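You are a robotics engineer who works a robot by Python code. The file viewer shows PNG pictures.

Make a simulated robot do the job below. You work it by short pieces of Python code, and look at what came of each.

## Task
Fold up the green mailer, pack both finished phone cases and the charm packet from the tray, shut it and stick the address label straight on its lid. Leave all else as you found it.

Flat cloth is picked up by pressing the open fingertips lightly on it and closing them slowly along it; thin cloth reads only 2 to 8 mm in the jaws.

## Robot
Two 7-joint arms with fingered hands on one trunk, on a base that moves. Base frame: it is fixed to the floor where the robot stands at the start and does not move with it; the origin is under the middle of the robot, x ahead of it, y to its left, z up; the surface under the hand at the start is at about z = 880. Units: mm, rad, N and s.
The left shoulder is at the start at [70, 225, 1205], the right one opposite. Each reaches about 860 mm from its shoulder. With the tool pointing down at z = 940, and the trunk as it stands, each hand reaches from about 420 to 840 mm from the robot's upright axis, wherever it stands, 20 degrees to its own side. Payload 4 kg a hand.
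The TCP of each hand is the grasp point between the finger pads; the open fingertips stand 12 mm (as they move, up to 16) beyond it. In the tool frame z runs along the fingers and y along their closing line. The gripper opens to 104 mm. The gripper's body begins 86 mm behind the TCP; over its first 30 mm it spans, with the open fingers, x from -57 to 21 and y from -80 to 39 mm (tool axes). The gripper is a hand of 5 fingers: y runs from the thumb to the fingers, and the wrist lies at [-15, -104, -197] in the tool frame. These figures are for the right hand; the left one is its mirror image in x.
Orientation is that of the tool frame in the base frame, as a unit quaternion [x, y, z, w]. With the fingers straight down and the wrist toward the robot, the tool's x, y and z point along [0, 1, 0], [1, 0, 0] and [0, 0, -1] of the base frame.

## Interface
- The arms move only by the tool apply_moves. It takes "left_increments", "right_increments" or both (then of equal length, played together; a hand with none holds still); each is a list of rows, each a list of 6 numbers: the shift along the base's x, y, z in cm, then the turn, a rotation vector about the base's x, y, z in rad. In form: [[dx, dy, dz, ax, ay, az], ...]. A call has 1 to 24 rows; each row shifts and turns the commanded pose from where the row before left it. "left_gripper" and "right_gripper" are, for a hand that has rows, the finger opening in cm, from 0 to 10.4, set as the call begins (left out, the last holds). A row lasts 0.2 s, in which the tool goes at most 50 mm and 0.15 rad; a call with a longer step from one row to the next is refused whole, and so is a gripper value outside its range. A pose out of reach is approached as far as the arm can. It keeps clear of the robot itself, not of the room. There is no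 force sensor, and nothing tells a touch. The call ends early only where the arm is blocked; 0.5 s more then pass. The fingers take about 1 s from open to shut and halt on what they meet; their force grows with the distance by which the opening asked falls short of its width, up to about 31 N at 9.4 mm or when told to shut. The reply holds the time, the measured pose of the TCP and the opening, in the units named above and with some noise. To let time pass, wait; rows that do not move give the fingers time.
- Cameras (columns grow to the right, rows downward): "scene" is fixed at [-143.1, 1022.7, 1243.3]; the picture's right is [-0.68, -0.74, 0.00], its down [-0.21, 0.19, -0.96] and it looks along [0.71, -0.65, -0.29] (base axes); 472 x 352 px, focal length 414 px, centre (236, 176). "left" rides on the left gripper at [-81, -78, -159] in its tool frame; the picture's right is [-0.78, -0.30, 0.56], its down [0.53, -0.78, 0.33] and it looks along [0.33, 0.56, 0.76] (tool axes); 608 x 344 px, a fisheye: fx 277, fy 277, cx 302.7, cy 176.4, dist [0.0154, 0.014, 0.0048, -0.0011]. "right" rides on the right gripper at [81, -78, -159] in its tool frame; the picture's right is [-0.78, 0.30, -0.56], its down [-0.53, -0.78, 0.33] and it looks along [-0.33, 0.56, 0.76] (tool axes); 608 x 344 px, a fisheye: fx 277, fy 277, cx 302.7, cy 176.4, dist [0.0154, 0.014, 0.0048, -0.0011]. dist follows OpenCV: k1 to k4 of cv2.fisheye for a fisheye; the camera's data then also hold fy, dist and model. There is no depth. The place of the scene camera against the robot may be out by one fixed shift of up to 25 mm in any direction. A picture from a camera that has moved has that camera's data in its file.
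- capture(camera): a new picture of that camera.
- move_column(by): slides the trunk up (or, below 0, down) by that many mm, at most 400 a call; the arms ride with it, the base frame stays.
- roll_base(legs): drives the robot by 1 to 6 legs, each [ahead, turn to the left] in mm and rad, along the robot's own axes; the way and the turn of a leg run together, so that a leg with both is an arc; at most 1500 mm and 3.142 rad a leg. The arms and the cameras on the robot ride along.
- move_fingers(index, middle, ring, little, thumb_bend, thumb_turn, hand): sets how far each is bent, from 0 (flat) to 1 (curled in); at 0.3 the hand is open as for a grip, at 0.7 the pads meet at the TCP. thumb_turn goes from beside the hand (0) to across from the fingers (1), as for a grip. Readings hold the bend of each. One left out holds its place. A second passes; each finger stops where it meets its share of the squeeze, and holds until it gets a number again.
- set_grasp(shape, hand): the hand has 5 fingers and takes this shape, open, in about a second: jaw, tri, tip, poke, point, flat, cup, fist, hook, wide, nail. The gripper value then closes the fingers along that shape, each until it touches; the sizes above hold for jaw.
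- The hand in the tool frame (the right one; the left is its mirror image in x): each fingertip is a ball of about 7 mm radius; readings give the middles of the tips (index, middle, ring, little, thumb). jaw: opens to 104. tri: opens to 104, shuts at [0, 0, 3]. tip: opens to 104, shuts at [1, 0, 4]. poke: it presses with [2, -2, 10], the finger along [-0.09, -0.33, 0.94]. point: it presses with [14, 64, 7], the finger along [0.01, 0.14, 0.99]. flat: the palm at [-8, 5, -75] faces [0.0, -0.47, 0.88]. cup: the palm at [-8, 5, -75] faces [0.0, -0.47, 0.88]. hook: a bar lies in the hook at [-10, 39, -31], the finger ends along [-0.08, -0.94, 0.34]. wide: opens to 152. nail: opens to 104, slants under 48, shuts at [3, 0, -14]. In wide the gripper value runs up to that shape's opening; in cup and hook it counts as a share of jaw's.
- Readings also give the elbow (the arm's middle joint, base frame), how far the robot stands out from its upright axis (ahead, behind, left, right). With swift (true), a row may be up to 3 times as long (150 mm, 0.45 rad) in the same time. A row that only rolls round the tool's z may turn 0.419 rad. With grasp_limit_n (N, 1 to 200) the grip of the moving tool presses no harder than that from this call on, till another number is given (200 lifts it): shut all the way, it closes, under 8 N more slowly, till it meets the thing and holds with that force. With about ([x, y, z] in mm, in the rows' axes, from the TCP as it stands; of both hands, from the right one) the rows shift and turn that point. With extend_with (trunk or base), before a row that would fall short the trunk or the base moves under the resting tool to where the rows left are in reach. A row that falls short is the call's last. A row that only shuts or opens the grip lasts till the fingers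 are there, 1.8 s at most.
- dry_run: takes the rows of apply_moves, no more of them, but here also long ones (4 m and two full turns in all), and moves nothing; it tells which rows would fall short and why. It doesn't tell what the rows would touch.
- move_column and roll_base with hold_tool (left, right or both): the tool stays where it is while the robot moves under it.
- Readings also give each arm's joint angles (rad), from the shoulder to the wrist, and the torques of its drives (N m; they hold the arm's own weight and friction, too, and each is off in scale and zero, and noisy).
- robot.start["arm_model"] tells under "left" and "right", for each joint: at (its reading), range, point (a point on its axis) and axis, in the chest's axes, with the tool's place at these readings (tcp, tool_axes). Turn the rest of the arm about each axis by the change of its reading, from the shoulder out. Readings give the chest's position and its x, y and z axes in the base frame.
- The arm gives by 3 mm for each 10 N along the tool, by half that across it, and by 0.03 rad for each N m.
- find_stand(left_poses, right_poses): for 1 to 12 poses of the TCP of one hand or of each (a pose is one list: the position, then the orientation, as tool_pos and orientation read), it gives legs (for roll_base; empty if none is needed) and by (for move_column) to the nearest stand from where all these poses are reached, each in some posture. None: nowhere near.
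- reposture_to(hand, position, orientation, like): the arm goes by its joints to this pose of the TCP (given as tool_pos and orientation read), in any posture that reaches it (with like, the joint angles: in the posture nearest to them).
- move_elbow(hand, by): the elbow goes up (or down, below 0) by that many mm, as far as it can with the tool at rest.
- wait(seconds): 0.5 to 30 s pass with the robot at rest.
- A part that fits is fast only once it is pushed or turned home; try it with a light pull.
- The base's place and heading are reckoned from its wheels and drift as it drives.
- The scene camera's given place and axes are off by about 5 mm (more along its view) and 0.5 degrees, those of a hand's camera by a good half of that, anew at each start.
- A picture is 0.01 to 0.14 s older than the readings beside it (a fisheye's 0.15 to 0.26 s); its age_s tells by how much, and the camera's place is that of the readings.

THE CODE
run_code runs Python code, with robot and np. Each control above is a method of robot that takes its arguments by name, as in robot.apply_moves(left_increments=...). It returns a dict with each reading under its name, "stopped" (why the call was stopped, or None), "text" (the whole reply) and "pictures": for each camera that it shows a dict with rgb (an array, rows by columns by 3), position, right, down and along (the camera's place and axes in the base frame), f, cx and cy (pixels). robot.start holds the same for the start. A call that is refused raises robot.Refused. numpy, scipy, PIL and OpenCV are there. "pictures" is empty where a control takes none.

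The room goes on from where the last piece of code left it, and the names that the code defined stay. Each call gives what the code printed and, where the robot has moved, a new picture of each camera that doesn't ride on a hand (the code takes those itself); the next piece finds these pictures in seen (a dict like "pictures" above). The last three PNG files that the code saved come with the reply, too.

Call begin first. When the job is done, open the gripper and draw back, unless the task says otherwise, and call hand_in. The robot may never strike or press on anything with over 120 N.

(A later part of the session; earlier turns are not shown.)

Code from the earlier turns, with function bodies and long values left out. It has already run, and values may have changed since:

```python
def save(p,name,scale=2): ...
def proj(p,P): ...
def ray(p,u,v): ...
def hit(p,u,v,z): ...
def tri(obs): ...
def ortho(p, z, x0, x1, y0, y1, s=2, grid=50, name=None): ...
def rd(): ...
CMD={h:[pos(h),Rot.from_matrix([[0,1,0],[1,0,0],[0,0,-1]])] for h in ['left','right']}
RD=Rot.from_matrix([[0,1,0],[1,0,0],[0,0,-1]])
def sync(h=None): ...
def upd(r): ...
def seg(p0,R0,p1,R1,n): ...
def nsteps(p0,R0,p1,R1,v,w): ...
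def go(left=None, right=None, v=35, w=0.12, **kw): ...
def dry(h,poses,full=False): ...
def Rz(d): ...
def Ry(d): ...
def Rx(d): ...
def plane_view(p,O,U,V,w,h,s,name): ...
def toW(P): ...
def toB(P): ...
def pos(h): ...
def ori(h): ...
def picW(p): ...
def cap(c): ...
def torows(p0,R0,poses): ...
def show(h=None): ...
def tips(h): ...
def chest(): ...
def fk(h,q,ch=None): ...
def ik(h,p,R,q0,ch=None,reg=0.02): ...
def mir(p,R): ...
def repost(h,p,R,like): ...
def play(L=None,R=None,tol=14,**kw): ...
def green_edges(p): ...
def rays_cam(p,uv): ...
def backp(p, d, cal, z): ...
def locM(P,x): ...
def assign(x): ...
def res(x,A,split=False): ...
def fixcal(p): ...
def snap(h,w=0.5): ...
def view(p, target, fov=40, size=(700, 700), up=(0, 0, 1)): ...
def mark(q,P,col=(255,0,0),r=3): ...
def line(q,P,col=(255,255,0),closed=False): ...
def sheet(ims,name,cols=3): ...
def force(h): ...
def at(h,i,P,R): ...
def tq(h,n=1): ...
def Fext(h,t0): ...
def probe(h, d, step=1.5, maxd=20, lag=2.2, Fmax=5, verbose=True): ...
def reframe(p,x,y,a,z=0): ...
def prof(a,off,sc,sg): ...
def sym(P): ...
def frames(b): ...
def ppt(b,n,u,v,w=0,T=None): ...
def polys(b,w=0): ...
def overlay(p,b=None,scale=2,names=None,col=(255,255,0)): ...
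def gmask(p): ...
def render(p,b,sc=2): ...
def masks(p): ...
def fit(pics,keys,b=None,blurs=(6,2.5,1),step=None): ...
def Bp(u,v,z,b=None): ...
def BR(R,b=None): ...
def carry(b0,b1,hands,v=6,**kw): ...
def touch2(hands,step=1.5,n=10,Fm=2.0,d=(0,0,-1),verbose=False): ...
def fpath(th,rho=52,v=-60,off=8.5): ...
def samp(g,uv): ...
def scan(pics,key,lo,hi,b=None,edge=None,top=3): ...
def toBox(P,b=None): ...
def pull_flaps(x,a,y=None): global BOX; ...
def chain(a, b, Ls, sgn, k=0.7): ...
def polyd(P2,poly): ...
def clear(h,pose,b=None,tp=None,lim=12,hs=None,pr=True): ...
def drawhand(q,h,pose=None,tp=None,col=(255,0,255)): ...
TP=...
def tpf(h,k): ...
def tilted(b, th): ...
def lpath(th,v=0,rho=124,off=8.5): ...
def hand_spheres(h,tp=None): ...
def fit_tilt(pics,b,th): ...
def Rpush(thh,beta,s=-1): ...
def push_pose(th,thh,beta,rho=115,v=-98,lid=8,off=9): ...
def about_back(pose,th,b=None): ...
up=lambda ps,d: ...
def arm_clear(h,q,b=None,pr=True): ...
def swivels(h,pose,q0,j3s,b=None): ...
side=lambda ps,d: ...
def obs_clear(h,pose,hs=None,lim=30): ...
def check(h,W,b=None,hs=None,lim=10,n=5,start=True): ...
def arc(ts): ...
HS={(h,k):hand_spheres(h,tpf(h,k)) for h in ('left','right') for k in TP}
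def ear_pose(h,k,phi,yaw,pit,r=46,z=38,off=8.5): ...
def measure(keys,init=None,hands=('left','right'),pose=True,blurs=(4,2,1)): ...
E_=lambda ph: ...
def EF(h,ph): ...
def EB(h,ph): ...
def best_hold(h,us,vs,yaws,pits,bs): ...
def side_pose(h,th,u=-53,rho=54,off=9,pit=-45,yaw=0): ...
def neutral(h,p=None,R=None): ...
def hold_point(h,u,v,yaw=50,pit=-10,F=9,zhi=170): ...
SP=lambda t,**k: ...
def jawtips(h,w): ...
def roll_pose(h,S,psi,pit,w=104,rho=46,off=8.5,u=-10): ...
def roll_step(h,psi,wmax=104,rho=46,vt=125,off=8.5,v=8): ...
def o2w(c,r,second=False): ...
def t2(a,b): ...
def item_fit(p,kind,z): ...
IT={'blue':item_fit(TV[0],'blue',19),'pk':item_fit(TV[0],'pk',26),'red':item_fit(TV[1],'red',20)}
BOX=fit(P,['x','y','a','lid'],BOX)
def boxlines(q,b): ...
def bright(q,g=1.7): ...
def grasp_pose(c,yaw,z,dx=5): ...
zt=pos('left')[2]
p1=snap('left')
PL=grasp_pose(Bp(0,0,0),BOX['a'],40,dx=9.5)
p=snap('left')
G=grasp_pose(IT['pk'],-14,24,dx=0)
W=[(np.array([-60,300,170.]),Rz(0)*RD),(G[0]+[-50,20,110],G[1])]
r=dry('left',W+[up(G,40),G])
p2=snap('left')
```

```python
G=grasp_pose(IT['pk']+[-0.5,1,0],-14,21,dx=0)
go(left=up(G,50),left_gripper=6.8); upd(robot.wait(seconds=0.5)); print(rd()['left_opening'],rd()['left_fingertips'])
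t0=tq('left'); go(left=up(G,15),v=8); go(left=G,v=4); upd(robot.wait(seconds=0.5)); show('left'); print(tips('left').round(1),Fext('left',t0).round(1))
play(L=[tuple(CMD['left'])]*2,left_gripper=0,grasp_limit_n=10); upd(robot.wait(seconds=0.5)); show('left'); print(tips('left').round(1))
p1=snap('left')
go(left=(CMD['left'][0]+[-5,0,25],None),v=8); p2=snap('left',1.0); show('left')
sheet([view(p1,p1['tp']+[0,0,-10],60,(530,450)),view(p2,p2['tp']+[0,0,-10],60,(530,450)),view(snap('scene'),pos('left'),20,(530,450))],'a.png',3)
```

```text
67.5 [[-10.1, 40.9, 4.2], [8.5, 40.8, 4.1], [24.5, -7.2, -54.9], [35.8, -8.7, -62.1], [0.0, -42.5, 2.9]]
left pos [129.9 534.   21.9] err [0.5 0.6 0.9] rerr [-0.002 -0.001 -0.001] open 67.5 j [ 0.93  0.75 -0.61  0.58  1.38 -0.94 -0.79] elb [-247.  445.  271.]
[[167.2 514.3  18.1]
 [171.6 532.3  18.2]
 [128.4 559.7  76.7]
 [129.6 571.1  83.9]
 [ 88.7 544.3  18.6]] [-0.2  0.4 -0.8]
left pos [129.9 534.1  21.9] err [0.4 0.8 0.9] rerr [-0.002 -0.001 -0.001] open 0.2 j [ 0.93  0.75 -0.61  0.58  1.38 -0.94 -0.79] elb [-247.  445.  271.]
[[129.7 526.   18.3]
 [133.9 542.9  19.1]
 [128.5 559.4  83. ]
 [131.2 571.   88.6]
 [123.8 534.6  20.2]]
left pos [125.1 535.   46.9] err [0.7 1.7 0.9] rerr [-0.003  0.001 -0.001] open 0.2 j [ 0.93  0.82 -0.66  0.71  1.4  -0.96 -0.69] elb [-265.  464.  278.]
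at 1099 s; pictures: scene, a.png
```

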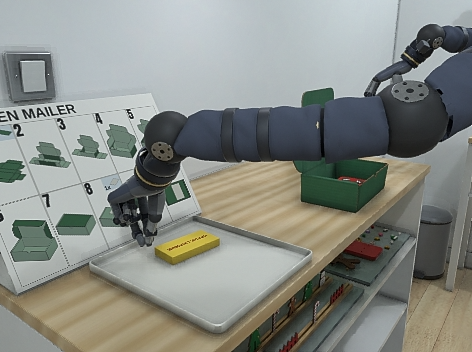

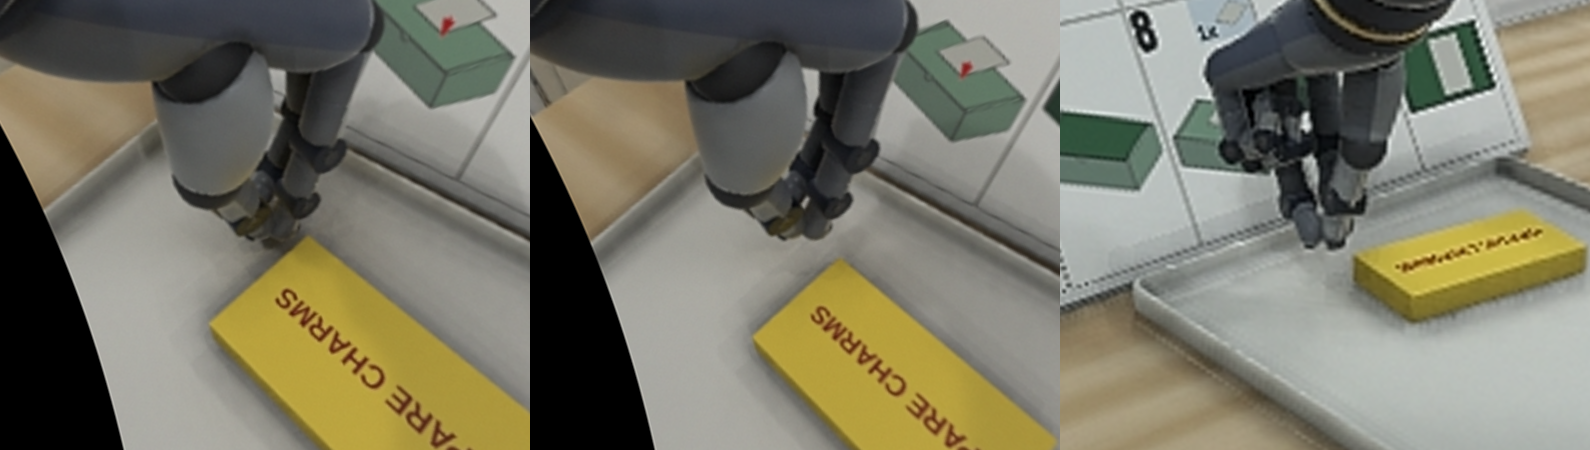

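```python
go(left=(np.array([70,520,120.]),Rz(-14)*RD),left_gripper=8.0); pa=snap('left')
go(left=(np.array([60,620,100.]),Rz(-14)*RD)); pb=snap('left')
for z in (18,22,26): item_fit(pa,'pk',z); item_fit(pb,'pk',z)
sheet([ortho(pa,22,30,200,380,620,3,grid=20),ortho(pb,22,30,200,380,620,3,grid=20)],'a.png',2)
```

```text
pk c 90.4 466.1 size 110.2 55.1 long axis 76.3
pk c 90.9 465.7 size 109.7 54.4 long axis 76.4
pk c 88.6 466.0 size 108.4 54.3 long axis 76.3
pk c 88.8 467.3 size 108.0 53.6 long axis 76.4
pk c 86.8 465.9 size 106.8 53.4 long axis 76.2
pk c 86.8 468.8 size 106.1 52.8 long axis 76.5
at 1102 s; pictures: scene, a.png
```

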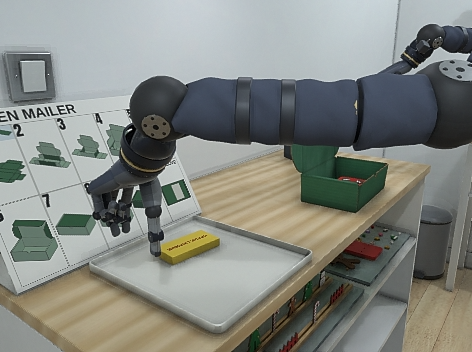

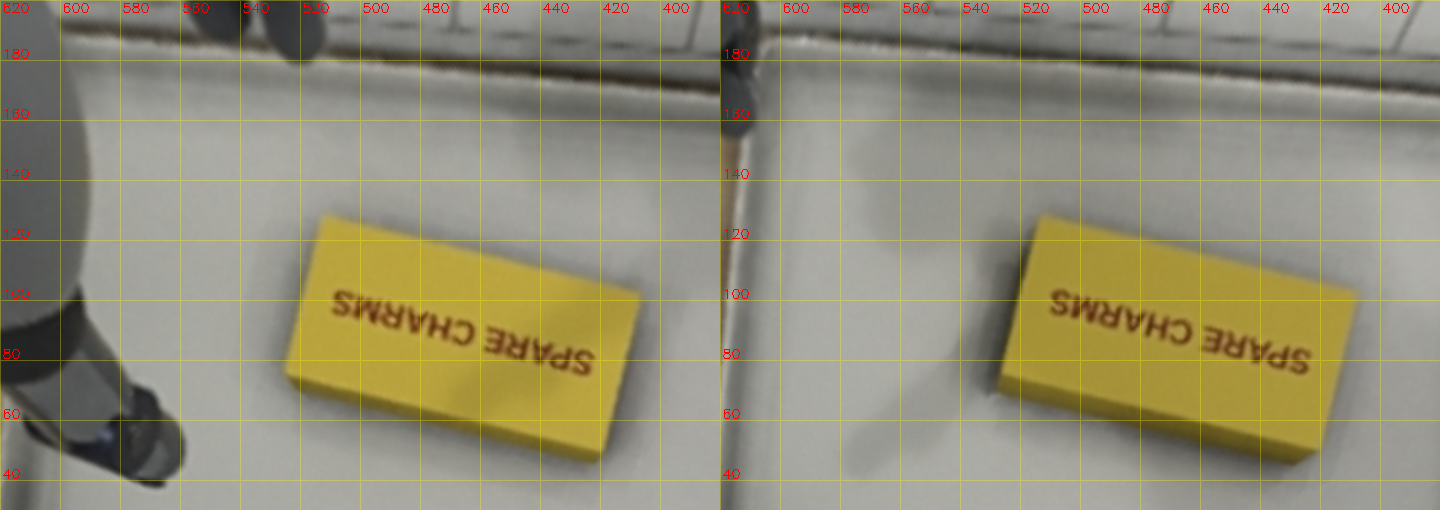

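```python
IT['pk']=item_fit(pa,'pk',19.5)
G=grasp_pose(IT['pk'],-13.6,22,dx=0)
go(left=up(G,50),left_gripper=7.0); go(left=G,v=10)
touch2(('left',),Fm=3,n=9); zt=pos('left')[2]
go(left=((*CMD['left'][0][:2],zt-0.3),None)); upd(robot.wait(seconds=0.5))
play(L=[tuple(CMD['left'])]*2,left_gripper=5.9); upd(robot.wait(seconds=0.5))
play(L=[tuple(CMD['left'])]*2,left_gripper=0,grasp_limit_n=6); upd(robot.wait(seconds=1)); show('left'); print(tips('left').round(1))
p1=snap('left')
go(left=(CMD['left'][0]+[0,0,20],None),v=8); p2=snap('left',1.0); show('left')
sheet([view(p1,p1['tp']+[0,0,-10],60,(530,450)),view(p2,p2['tp']+[0,0,-10],60,(530,450)),view(snap('scene'),pos('left'),20,(530,450))],'a.png',3)
```

```text
pk c 89.7 466.1 size 109.6 54.8 long axis 76.3
left contact: tips [13.8 13.3 72.3 77.8 14.6] err [-0.1 -0.2  2.7] F [-2.3 -0.2  4.9]
left pos [ 89.7 465.9  17.4] err [-0.1 -0.2  0.5] rerr [-0.003  0.001 -0.002] open 49.2 j [ 0.67  0.92 -0.66  1.15  1.28 -0.85 -0.34] elb [-319.  485.  254.]
[[118.2 450.3  13.4]
 [121.9 467.4  13.5]
 [ 91.3 491.8  83.4]
 [ 92.6 503.9  88.4]
 [ 56.1 474.3  14.1]]
left pos [ 89.1 465.4  37.2] err [-0.6 -0.7  0.3] rerr [-0.003  0.001 -0.002] open 49.2 j [ 0.69  0.95 -0.66  1.19  1.28 -0.88 -0.3 ] elb [-319.  493.  263.]
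at 1118 s; pictures: scene, a.png
```

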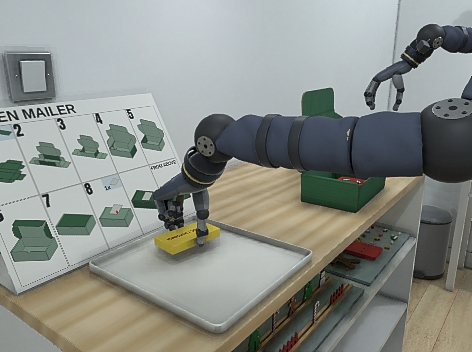

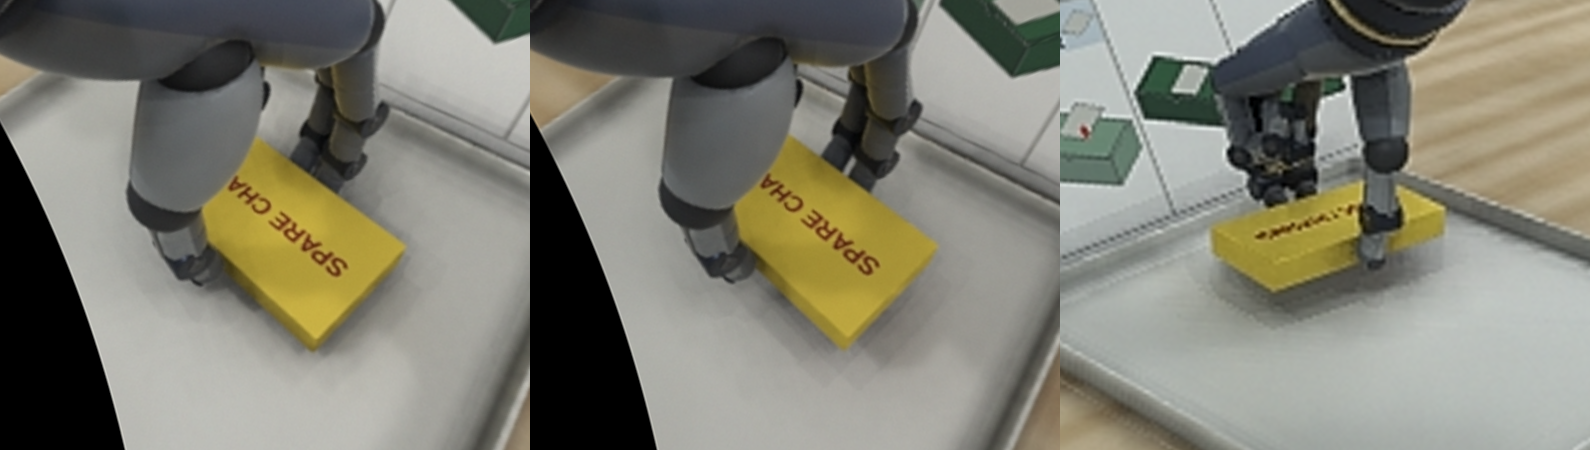

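```python
PL=grasp_pose(Bp(1,-10,0),BOX['a'],52,dx=0)
W=[(CMD['left'][0]+[-30,0,70],CMD['left'][1]),(np.array([-70,300,130.]),PL[1]),(Bp(-15,120,125),PL[1]),(PL[0]+[-3,0,60],PL[1])]
check('left',W+[PL]); r=dry('left',W+[PL]); assert 'every row' in r['text']
go(left=W,v=28,w=0.10); go(left=PL,v=12); p2=snap('left'); print(rd()['left_opening'])
touch2(('left',),Fm=2,n=14); show('left')
play(L=[tuple(CMD['left'])]*2,left_gripper=7.2); upd(robot.wait(seconds=0.5))
go(left=up(CMD['left'],20),v=6); go(left=(CMD['left'][0]+[-4,0,60],None),v=15,grasp_limit_n=200)
go(left=(Bp(-20,130,160),BR(Ry(3)*RD))); p=snap('left')
sheet([bright(view(p2,Bp(0,0,30),70,(700,600),up=(1,0,0)),1.3),bright(view(p,Bp(0,0,10),60,(700,600),up=(1,0,0)),1.3)],'a.png',2)
```

```text
left 0 [(18, 'tray', 'index3')]
   left 1 []
   left 2 []
   left 3 []
   left 4 []
every row is in reach
left fingertips at the last pose, as now bent (base frame): [[465.0, 107.0, 927.0], [461.0, 125.0, 927.0], [423.0, 133.0, 997.0], [418.0, 144.0, 1002.0], [399.0, 102.0, 928.0]]
49.5
left contact: tips [ 35.9  36.  105.8 110.9  36.4] err [1.2 0.5 4.3] F [ 2.  -0.9  2.6]
left pos [-54.3 -15.2  39.8] err [1.2 0.5 4.3] rerr [-0.001 -0.002 -0.   ] open 49.5 j [ 0.7   0.25 -1.22  1.9   0.14 -1.63  1.18] elb [-243.  297.  164.]
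at 1143 s; pictures: scene, a.png
```

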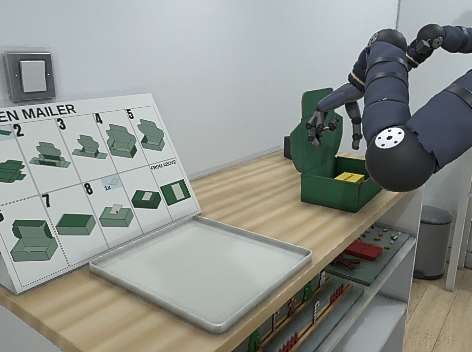

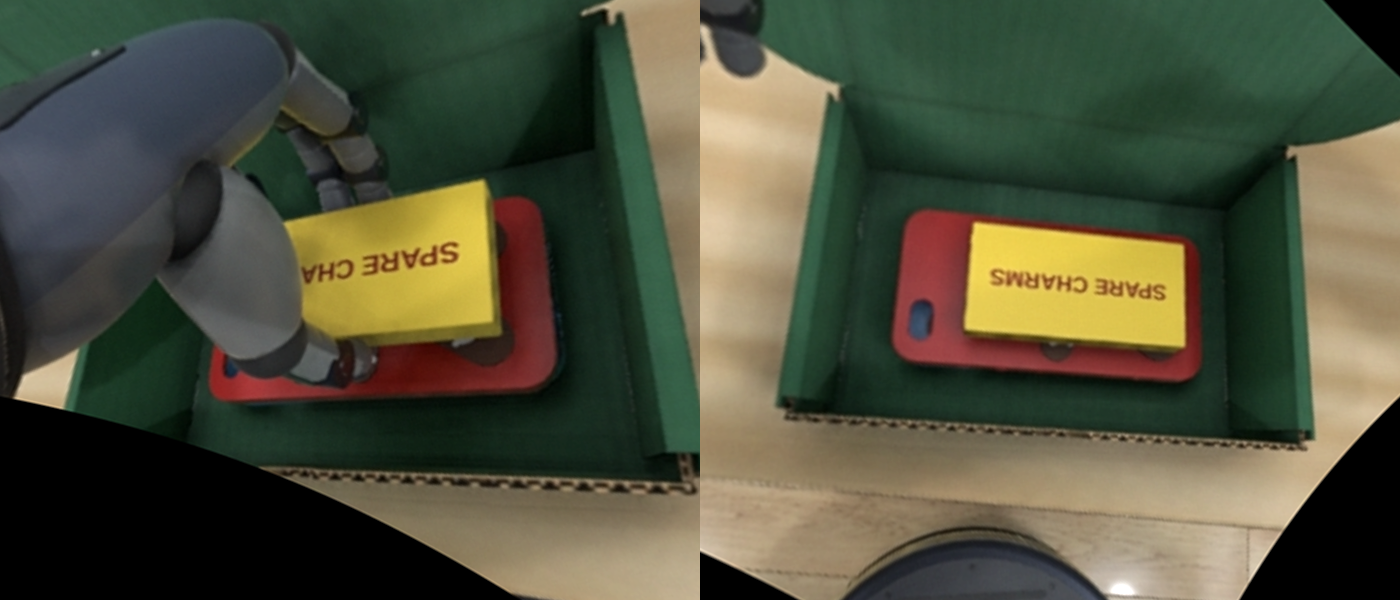

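```python
for h in ('left','right'): upd(robot.set_grasp(shape='jaw',hand=h))
go(left=(Bp(-30,250,230),BR(Rz(-25)*Ry(-15)*RD)),right=(Bp(-30,-250,230),BR(Rz(25)*Ry(-15)*RD)))
P=[snap('left'),snap('right')]; b=fit(P,['lid','DL','DR','tuck'],BOX); show()
sheet([boxlines(overlay(view(p,Bp(30,0,120),70,(800,800)),b,scale=1,names=['lid','DL','DR','tuck']),b) for p in P],'a.png',2)
```

```text
{'lid': -1.2, 'DL': 0.5, 'DR': 0.8, 'tuck': 1.1} cost 5164.5
left pos [-72.2 245.1 233. ] err [ 0.8 -0.4  1. ] rerr [-0.002 -0.001  0.   ] open 104.0 j [ 0.39  1.35 -0.34  2.39  1.1  -0.92  0.47] elb [-413.  549.  340.]
right pos [ -96.  -255.1  229.6] err [ 2.9 -1.3 -2.4] rerr [-0.008  0.026 -0.018] open 102.9 j [ 0.85  1.65 -0.91  2.51  0.96 -0.78  0.81] elb [-434. -551.  424.]
at 1147 s; pictures: scene, a.png
```

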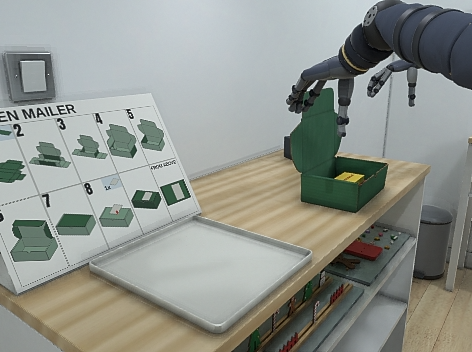

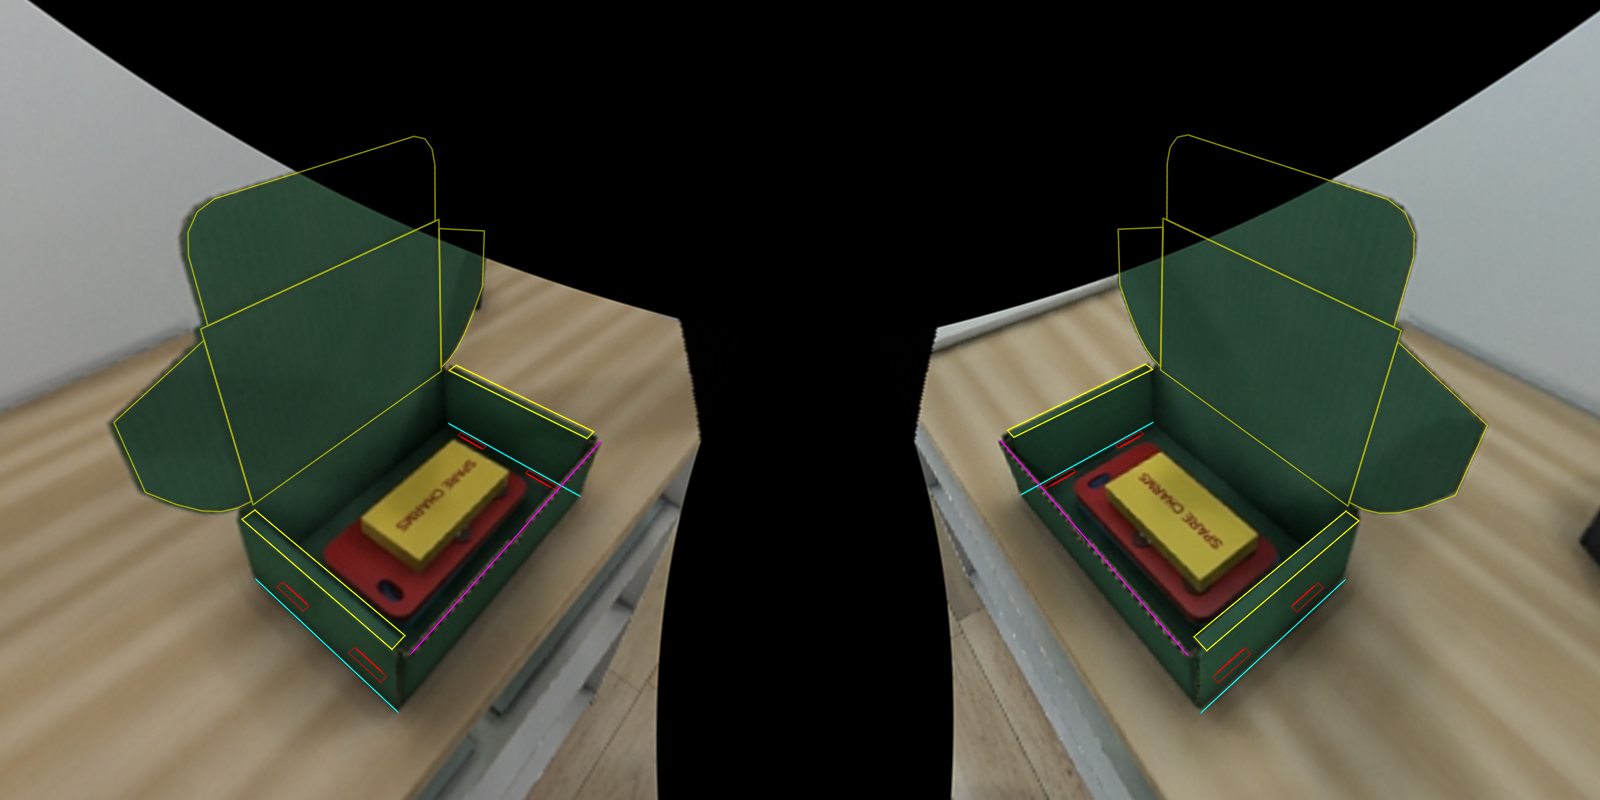

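```python
BOX.update(lid=-1.2); sync('right')
go(left=(Bp(0,250,250),BR(RD)),right=(Bp(0,-250,250),BR(RD)))
upd(robot.roll_base(legs=[[-70,np.radians(-4.5)]])); upd(robot.wait(seconds=0.5)); sync(); print(chest()[0],rd()['robot x, y, heading'])
neutral('left',Bp(-40,250,260),BR(RD)); neutral('right',Bp(-40,-250,260),BR(RD))
def boxcheck(b=None,name='a.png',z=160):
    b=b or BOX
    go(left=(Bp(5,195,z),BR(Rz(-25)*Ry(5)*RD)),right=(Bp(5,-195,z),BR(Rz(25)*Ry(5)*RD)))
    P=[snap('left'),snap('right')]
    sheet([boxlines(bright(view(p,Bp(0,s*108,45,b),42,(790,450),up=(0,-s,0.01))),b) for p,s in ((P[0],1),(P[1],-1))],name,2); return P
P=boxcheck()
```

```text
[-586.83112558    1.16621162  405.4       ] [-89.3, -13.9, 0.21]
q [ 0.88  1.01 -0.53  2.2   0.99 -1.7   0.81] 0.0
left pos [-84.4 245.1 262.4] err [-1.4 -1.   0.4] rerr [-0.003 -0.002 -0.003] open 104.0 j [ 0.87  1.01 -0.52  2.2   0.98 -1.7   0.81] elb [-337.  487.  300.]
q [ 0.95  0.86 -0.61  2.21  0.91 -1.8   0.89] 0.0
right pos [-108.2 -253.2  263.2] err [0.7 0.1 1.2] rerr [-0.003 -0.002 -0.003] open 102.9 j [ 1.04  0.94 -0.74  2.22  0.96 -1.73  0.94] elb [-360. -494.  314.]
at 1156 s; pictures: scene, a.png
```

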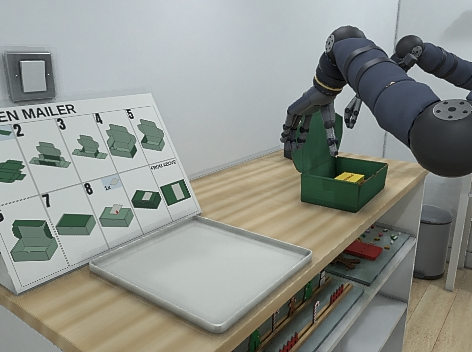

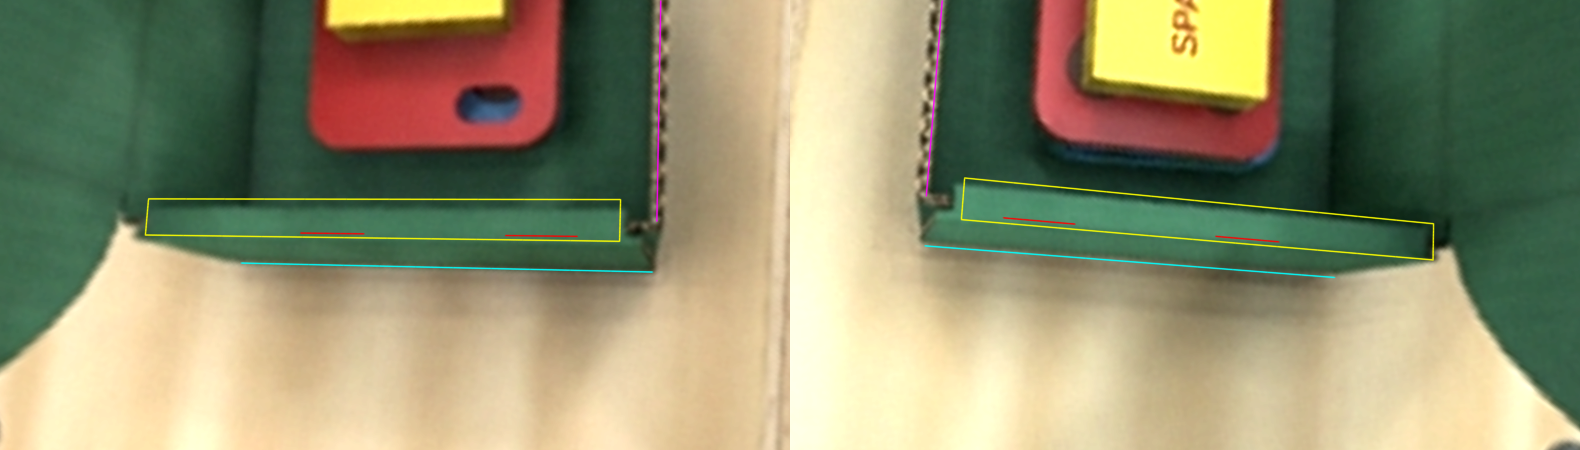

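```python
BOX['x']=-57.5
Rc=Rpush(85.8,0,s=1); PC=(ppt(BOX,'lid',135.8+110,103,0),Rc)
print(Rc.as_matrix().round(2))
WL=[(Bp(10,260,210),Rpush(88,-50,s=1)),side(PC,95),PC]
check('left',WL,hs=hand_spheres('left',jawtips('left',55)),lim=12); r=dry('left',WL)
clear('left',PC,dict(BOX,tuck=108),tp=jawtips('left',3),lim=8)
def tuck_pose(ph,v=25,rho=47,off=8.5,pit=None):
    b=dict(BOX,tuck=ph); pit=float(np.interp(ph,[0,105],[-8,4])) if pit is None else pit
    return at('right',TP['jaw'][1],ppt(b,'tuck',270.4+rho,v,-off),BR(Ry(pit)*RD)),b
P0=tuck_pose(0,off=22)[0]
WR_=[(Bp(0,-200,320),BR(RD)),up(P0,60),P0]; check('right',WR_,lim=12); r=dry('right',WR_+[tuck_pose(p)[0] for p in (0,30,60,90,106)])
for p in (0,45,90,106): ps,b_=tuck_pose(p); clear('right',ps,b_,lim=6)
def hh(pl,pr,tl=None,tr=None):
    Sl,Nl=hand_spheres('left',tl); Sr,Nr=hand_spheres('right',tr); A=pl[1].apply(Sl[:,:3])+pl[0]; B_=pr[1].apply(Sr[:,:3])+pr[0]
    D=np.linalg.norm(A[:,None]-B_,axis=-1)-Sl[:,3:4]-Sr[:,3]; i,j=np.unravel_index(D.argmin(),D.shape); return round(D.min()),str(Nl[i]),str(Nr[j])
print([hh(PC,tuck_pose(p)[0],jawtips('left',3)) for p in (0,60,106)])
```

```text
[[-0.07  1.   -0.05]
 [ 0.   -0.05 -1.  ]
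 [-1.   -0.07 -0.  ]]
   left 0 []
   left 1 []
   left 2 []
every row is in reach
left fingertips at the last pose, as now bent (base frame): [[541.0, 246.0, 1060.0], [541.0, 245.0, 1043.0], [539.0, 248.0, 1026.0], [529.0, 264.0, 1013.0], [426.0, 221.0, 1063.0]]
   left [(-0.4, 'lid', 'middle3'), (-0.1, 'DL', 'middle3'), (0.5, 'lid', 'index3'), (0.6, 'DL', 'thumb3'), (0.6, 'lid', 'thumb3'), (0.8, 'DL', 'index3'), (1.6, 'DL', 'ring3'), (1.6, 'lid', 'ring3')]
   right 0 []
   right 1 []
   right 2 [(-1.2, 'tuck', 'index2')]
every row is in reach
right fingertips at the last pose, as now bent (base frame): [[447.0, 166.0, 1083.0], [456.0, 150.0, 1082.0], [459.0, 135.0, 1085.0], [461.0, 119.0, 1105.0], [337.0, 135.0, 1093.0]]
   right [(-7.7, 'tuck', 'index3'), (-7.0, 'tuck', 'ring3'), (-5.6, 'tuck', 'ring2'), (-4.0, 'tuck', 'index2'), (-1.7, 'tuck', 'little3'), (-1.4, 'tuck', 'middle3'), (-1.2, 'tuck', 'middle2')]
   right [(-3.4, 'tuck', 'index3'), (0.8, 'tuck', 'middle3'), (2.5, 'tuck', 'ring3'), (4.3, 'tuck', 'index2')]
   right [(0.7, 'tuck', 'index3'), (1.5, 'tuck', 'middle3'), (3.8, 'tuck', 'ring3')]
   right [(1.6, 'tuck', 'middle3'), (2.3, 'tuck', 'index3'), (3.7, 'tuck', 'ring3')]
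[(74, 'index3', 'index3'), (75, 'thumb3', 'index3'), (63, 'thumb3', 'index3')]
at 1156 s; pictures: scene
```

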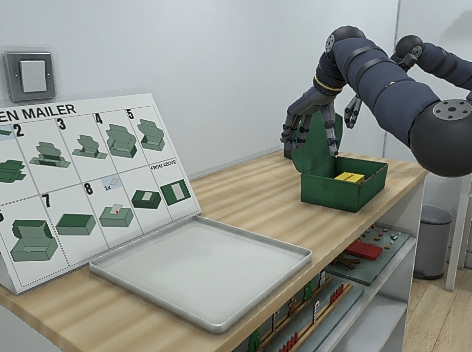

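```python
go(left=WL[0],left_gripper=5.5); go(left=WL[1]); p=snap('left'); go(left=WL[2],v=12); upd(robot.wait(seconds=0.5))
p1=snap('left')
play(L=[tuple(CMD['left'])]*2,left_gripper=1.5); play(L=[tuple(CMD['left'])]*2,left_gripper=0,grasp_limit_n=20); upd(robot.wait(seconds=0.5)); show('left'); print(toBox(tips('left')).round(1))
TPs=lambda ph,**k:tuck_pose(ph,v=45,pit=float(np.interp(ph,[0,50,105],[10,4,4])),**k)[0]
P0=TPs(0,off=24)
upd(robot.set_grasp(shape='jaw',hand='right')); print(rd()['right_fingertips'])
WR_=[(Bp(0,-200,320),BR(RD)),up(P0,60),P0]; check('right',WR_,lim=12); r=dry('right',WR_+[TPs(p) for p in (0,30,60,90,106)]); assert 'every row' in r['text']
go(right=WR_[:2]); go(right=WR_[2],v=12)
P=[snap('left'),snap('right')]; sheet([overlay(p,scale=1.3) for p in [p1]+P],'a.png',2)
```

```text
left pos [ 28.9  94.9 180.1] err [ 0.8  1.9 -0.3] rerr [-0.001  0.     0.003] open 0.2 j [ 1.    0.9  -1.46  1.47  0.46  0.44  2.36] elb [-305.  459.  291.]
[[ 85.9 101.4 179.6]
 [ 86.  101.6 166.2]
 [ 84.2 105.1 151.2]
 [ 81.  117.9 135.7]
 [ 74.  101.8 178.2]]
[[6.0, 53.6, 4.3], [-10.7, 58.5, 3.7], [-27.0, 58.9, 1.4], [-42.9, 55.8, -17.8], [-0.2, -60.3, 1.1]]
   right 0 []
   right 1 []
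   right 2 [(7.2, 'tuck', 'index2')]
every row is in reach
right fingertips at the last pose, as now bent (base frame): [[442.0, 186.0, 1083.0], [451.0, 170.0, 1082.0], [455.0, 154.0, 1085.0], [457.0, 138.0, 1104.0], [333.0, 155.0, 1093.0]]
at 1176 s; pictures: scene, a.png
```

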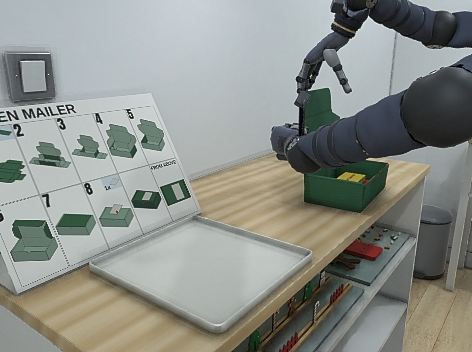

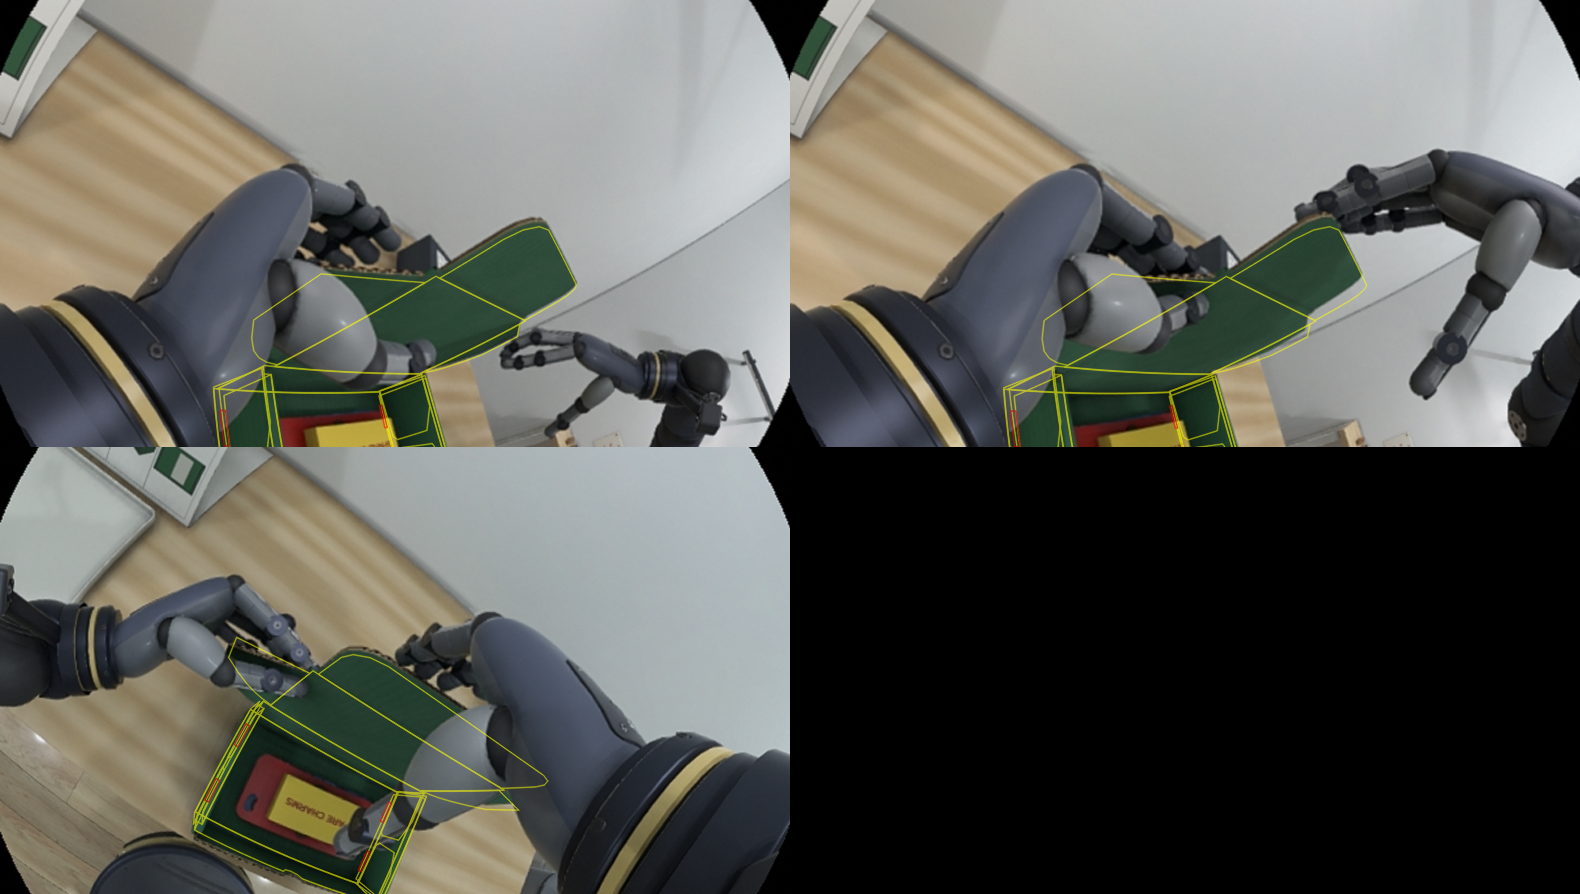

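```python
go(right=[TPs(p) for p in (0,10,20,30,40,50)],v=8)
P=[snap('left'),snap('right')]; b=fit(P,['x','y','a','lid','tuck'],dict(BOX,tuck=48)); o=[overlay(p,b,scale=1.3) for p in P]
go(right=[TPs(p) for p in (60,70,80,90,98)],v=8)
P=[snap('left'),snap('right')]; b=fit(P,['x','y','a','lid','tuck'],dict(b,tuck=95)); scan(P,'tuck',70,120,b); o+=[overlay(p,b,scale=1.3) for p in P]
sheet(o,'a.png',2)
```

```text
{'x': -64.0, 'y': 4.2, 'a': -7.4, 'lid': 4.8, 'tuck': 30.9} cost 4284.0
{'x': -62.9, 'y': 2.8, 'a': -6.1, 'lid': 2.2, 'tuck': 85.4} cost 4391.8
tuck per view [(85.0, 0.48), (84.5, 0.13)] joint 85.0
at 1183 s; pictures: scene, a.png
```

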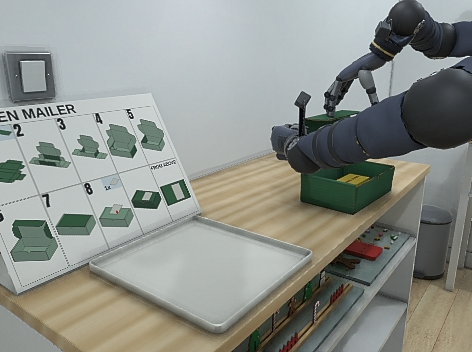

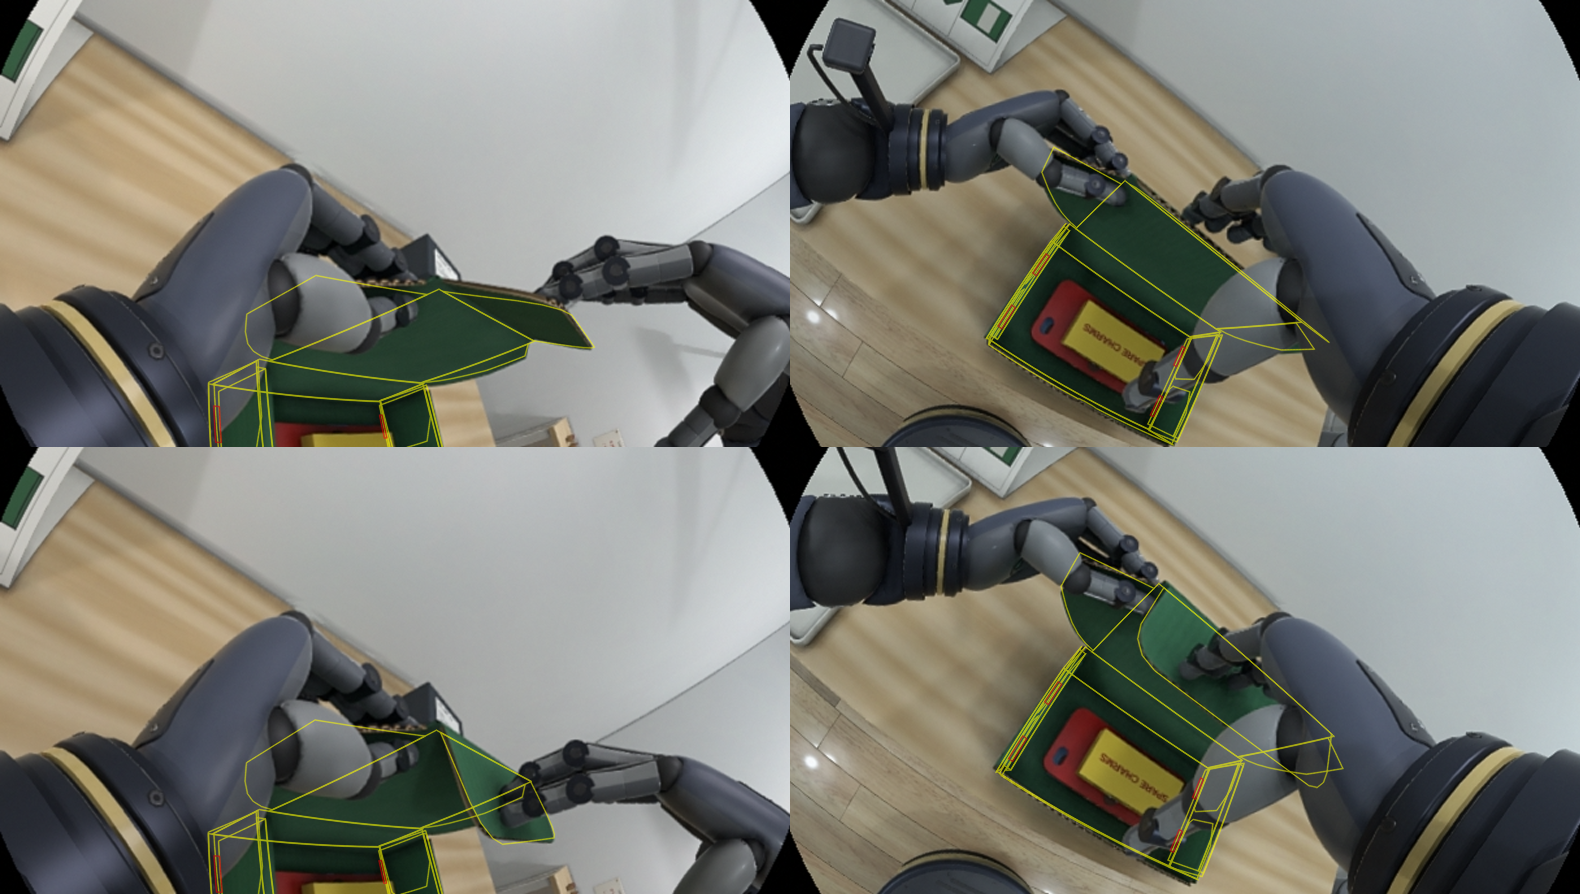

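```python
BOX.update(x=b['x'],y=b['y'],a=b['a'],lid=b['lid'])
print(toBox(tips('right')[:3]).round(1), toBox(ppt(b,'tuck',270.4+47,45,-8.5)).round(1))
for ph in (96,104):
    go(right=TPs(ph,off=6.5),v=5)
P=[snap('left'),snap('right')]; b=fit(P,['x','y','a','lid','tuck'],dict(BOX,tuck=102)); t1=scan(P,'tuck',70,125,b); o=[overlay(p,b,scale=1.3) for p in P]
sheet(o,'a.png',2)
```

```text
[[ 30.7  56.9 211.5]
 [ 42.2  40.9 213.4]
 [ 42.5  23.4 214.7]] [ 28.1  45.  216.1]
{'x': -65.2, 'y': -0.3, 'a': -3.7, 'lid': -2.0, 'tuck': 102.2} cost 4409.0
tuck per view [(125.0, 0.09), (75.0, 0.03)] joint 125.0
at 1187 s; pictures: scene, a.png
```

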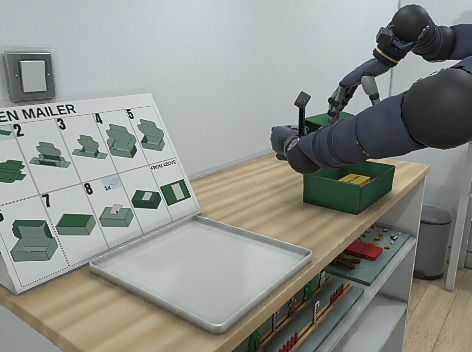

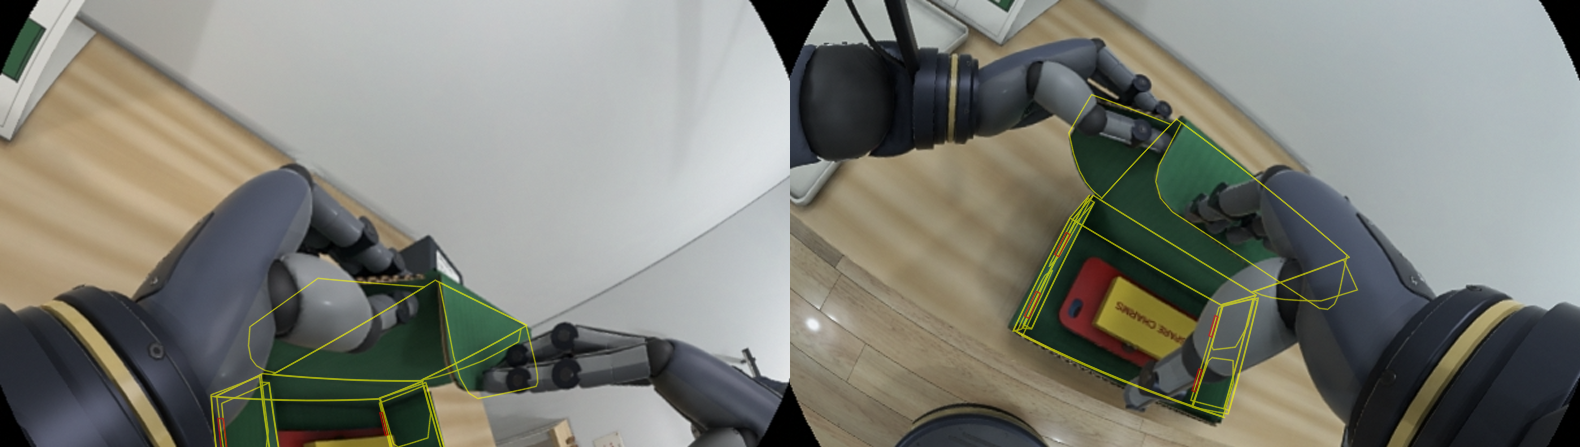

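```python
go(right=TPs(109,off=6.5),v=5); upd(robot.wait(seconds=0.5))
go(right=up(CMD['right'],45),v=8); go(right=[up(CMD['right'],40),(Bp(-40,-200,290),BR(RD))])
play(L=[tuple(CMD['left'])]*2,left_gripper=2.0); play(L=[tuple(CMD['left'])]*2,left_gripper=5.0,grasp_limit_n=200); upd(robot.wait(seconds=0.5))
BOX.update(x=b['x'],y=b['y'],a=b['a'],lid=-1,tuck=80)
W=[side(CMD['left'],100),(Bp(0,260,210),Rpush(88,-50,s=1)),(Bp(-20,240,230),BR(Rz(-25)*Ry(-8)*RD))]
check('left',W); r=dry('left',W); go(left=W[0],v=15); go(left=W[1:]); go(right=(Bp(-20,-240,230),BR(Rz(25)*Ry(-8)*RD))); show()
P=[snap('left'),snap('right')]; b=fit(P,['x','y','a','lid','tuck'],BOX); 
sheet([boxlines(overlay(view(p,Bp(10,0,110),70,(800,800)),b,scale=1,names=['lid','DL','DR','tuck']),b) for p in P],'a.png',2)
```

```text
left 0 []
   left 1 []
   left 2 []
every row is in reach
left fingertips at the last pose, as now bent (base frame): [[381.0, 339.0, 1110.0], [384.0, 355.0, 1110.0], [387.0, 371.0, 1114.0], [392.0, 386.0, 1126.0], [319.0, 359.0, 1102.0]]
left pos [-69.  240.7 230. ] err [ 0.8  0.2 -2. ] rerr [-0.002 -0.002 -0.002] open 49.1 j [ 0.66  1.2  -0.52  2.15  1.17 -1.13  0.34] elb [-392.  519.  318.]
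right pos [ -99.  -238.2  232.9] err [1.6 0.3 0.9] rerr [-0.    -0.005  0.001] open 102.9 j [ 1.42  1.22 -1.39  2.22  1.08 -0.98  0.7 ] elb [-416. -537.  395.]
{'x': -66.6, 'y': -5.3, 'a': -2.9, 'lid': -2.8, 'tuck': 80.0} cost 5682.3
at 1205 s; pictures: scene, a.png
```

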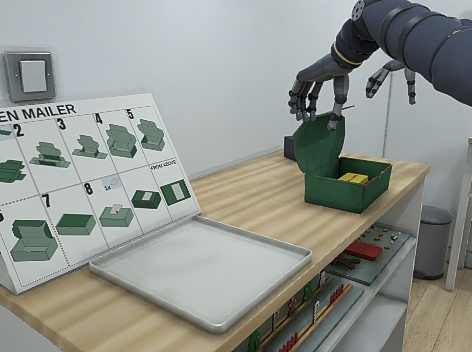

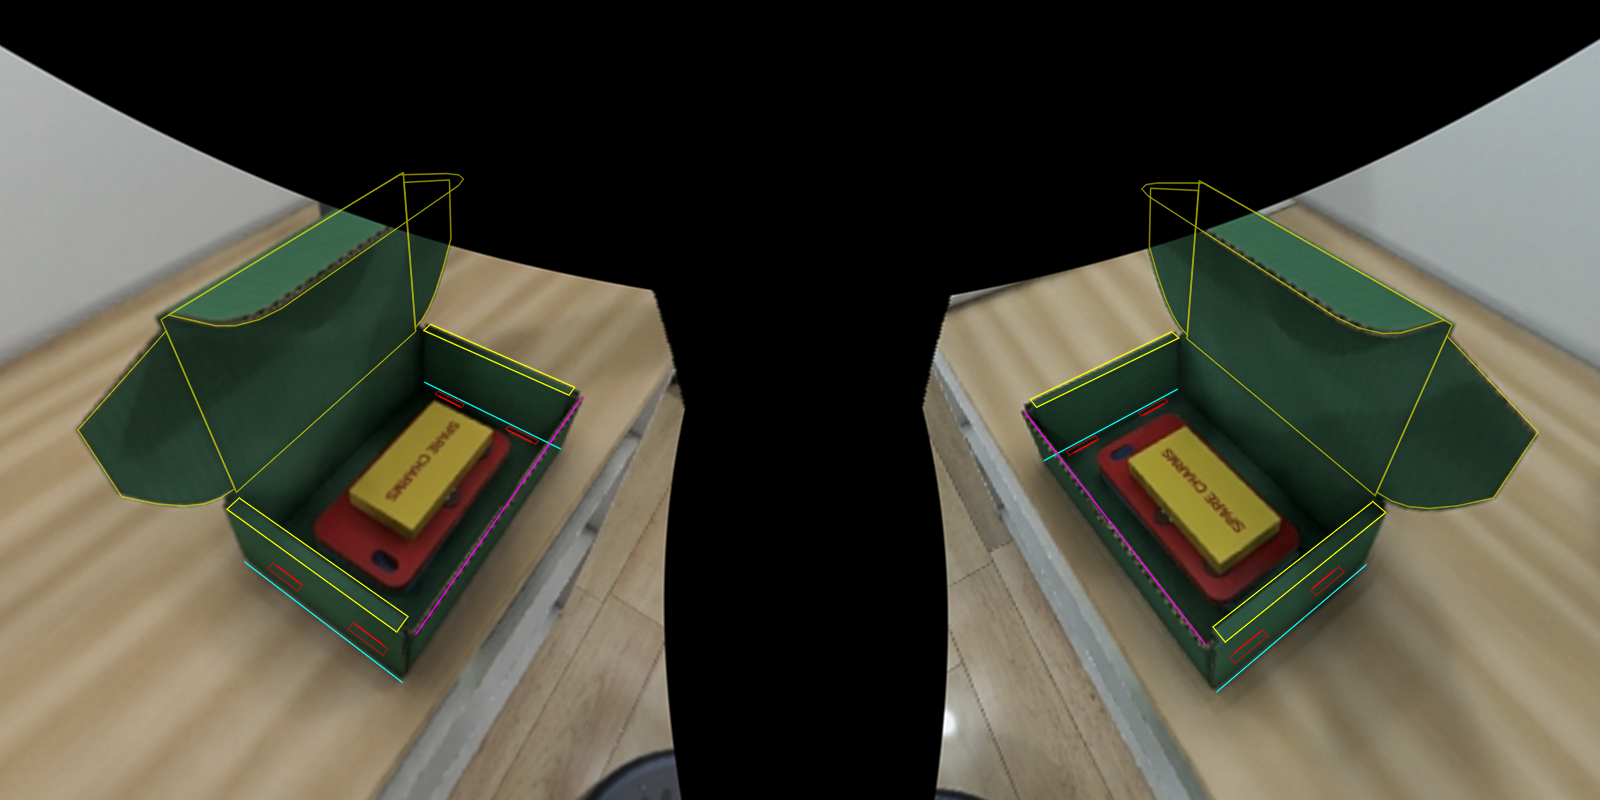

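```python
BOX.update(x=b['x']-1,y=b['y'],a=b['a'],lid=-2.8,tuck=79)
upd(robot.set_grasp(shape='flat',hand='left')); upd(robot.set_grasp(shape='point',hand='right'))
def dust_pose(h,ph,rho=60,d=44,off=8.5,lean=13):
    s=1 if h=='left' else -1; n='DL' if s>0 else 'DR'; b=dict(BOX); b[n]=ph
    b['lid']=BOX['lid']+lean*max(np.cos(np.radians(ph)),0)*np.clip(ph/20,0,1)
    yaw=float(np.interp(ph,[0,40,100],[88,80,60]))
    return at(h,tpf(h,'point')[0],ppt(b,n,135.8+rho,s*(102+d),-off),BR(Rz(-s*yaw)*Ry(-28)*RD)),b
def hold_pack(h,pit=-2,yaw=15):
    s=1 if h=='left' else -1; R=BR(Rz(-s*yaw)*Ry(pit)*RD); t=tpf(h,'flat')[1]
    return [at(h,t,Bp(-70,s*40,150),R),at(h,t,Bp(-20,-5,85),R),at(h,t,Bp(-2,-10,56),R)]
h='right'; WH=hold_pack('left'); check('left',WH,lim=15); dry('left',WH)
clear('left',up(WH[-1],-12),dict(BOX,lid=14),lim=20)
for p in (0,20,50,80,100): ps,b_=dust_pose(h,p); clear(h,ps,b_,hs=HS[h,'point'],lim=8); print(hh(WH[-1],ps))
P0=dust_pose(h,0,off=22)[0]; W=[up(side(P0,-60),60),side(P0,-50),P0]; check(h,W); r=dry(h,W+[dust_pose(h,p)[0] for p in (0,30,60,100)])
```

```text
left 0 []
   left 1 []
   left 2 [(7.4, 'F', 'thumb3')]
left hand would fall short: row 1 (row 1: joint 4 at its end (1 is at the shoulder); short by 102.0 mm and 0.087 rad; another posture of the arm reaches the last pose; with extend_with the robot looks for a place from which the rows are in reach)
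left fingertips at the last pose, as now bent (base frame): [[408.0, 83.0, 939.0], [419.0, 105.0, 935.0], [412.0, 128.0, 939.0], [389.0, 150.0, 951.0], [367.0, 56.0, 960.0]]
   left [(-3.0, 'F', 'thumb3'), (2.9, 'F', 'thumb2'), (11.3, 'F', 'index1'), (15.4, 'F', 'palm'), (17.8, 'F', 'index2'), (19.5, 'F', 'little1'), (19.5, 'F', 'ring1')]
   right [(-1.5, 'DR', 'index2'), (-1.5, 'DR', 'index3'), (7.5, 'DR', 'index1')]
(155, 'index3', 'index3')
   right [(0.5, 'DR', 'index3'), (4.4, 'DR', 'index2')]
(140, 'index3', 'index3')
   right [(0.5, 'DR', 'index3'), (7.9, 'DR', 'index2')]
(125, 'index3', 'index3')
   right [(0.5, 'DR', 'index3')]
(111, 'index3', 'index3')
   right [(0.5, 'DR', 'index3')]
(102, 'index3', 'index3')
   right 0 []
   right 1 []
   right 2 []
every row is in reach
right fingertips at the last pose, as now bent (base frame): [[473.0, 25.0, 1016.0], [469.0, -67.0, 1030.0], [482.0, -76.0, 1032.0], [495.0, -82.0, 1034.0], [457.0, -12.0, 1024.0]]
at 1208 s; pictures: scene
```

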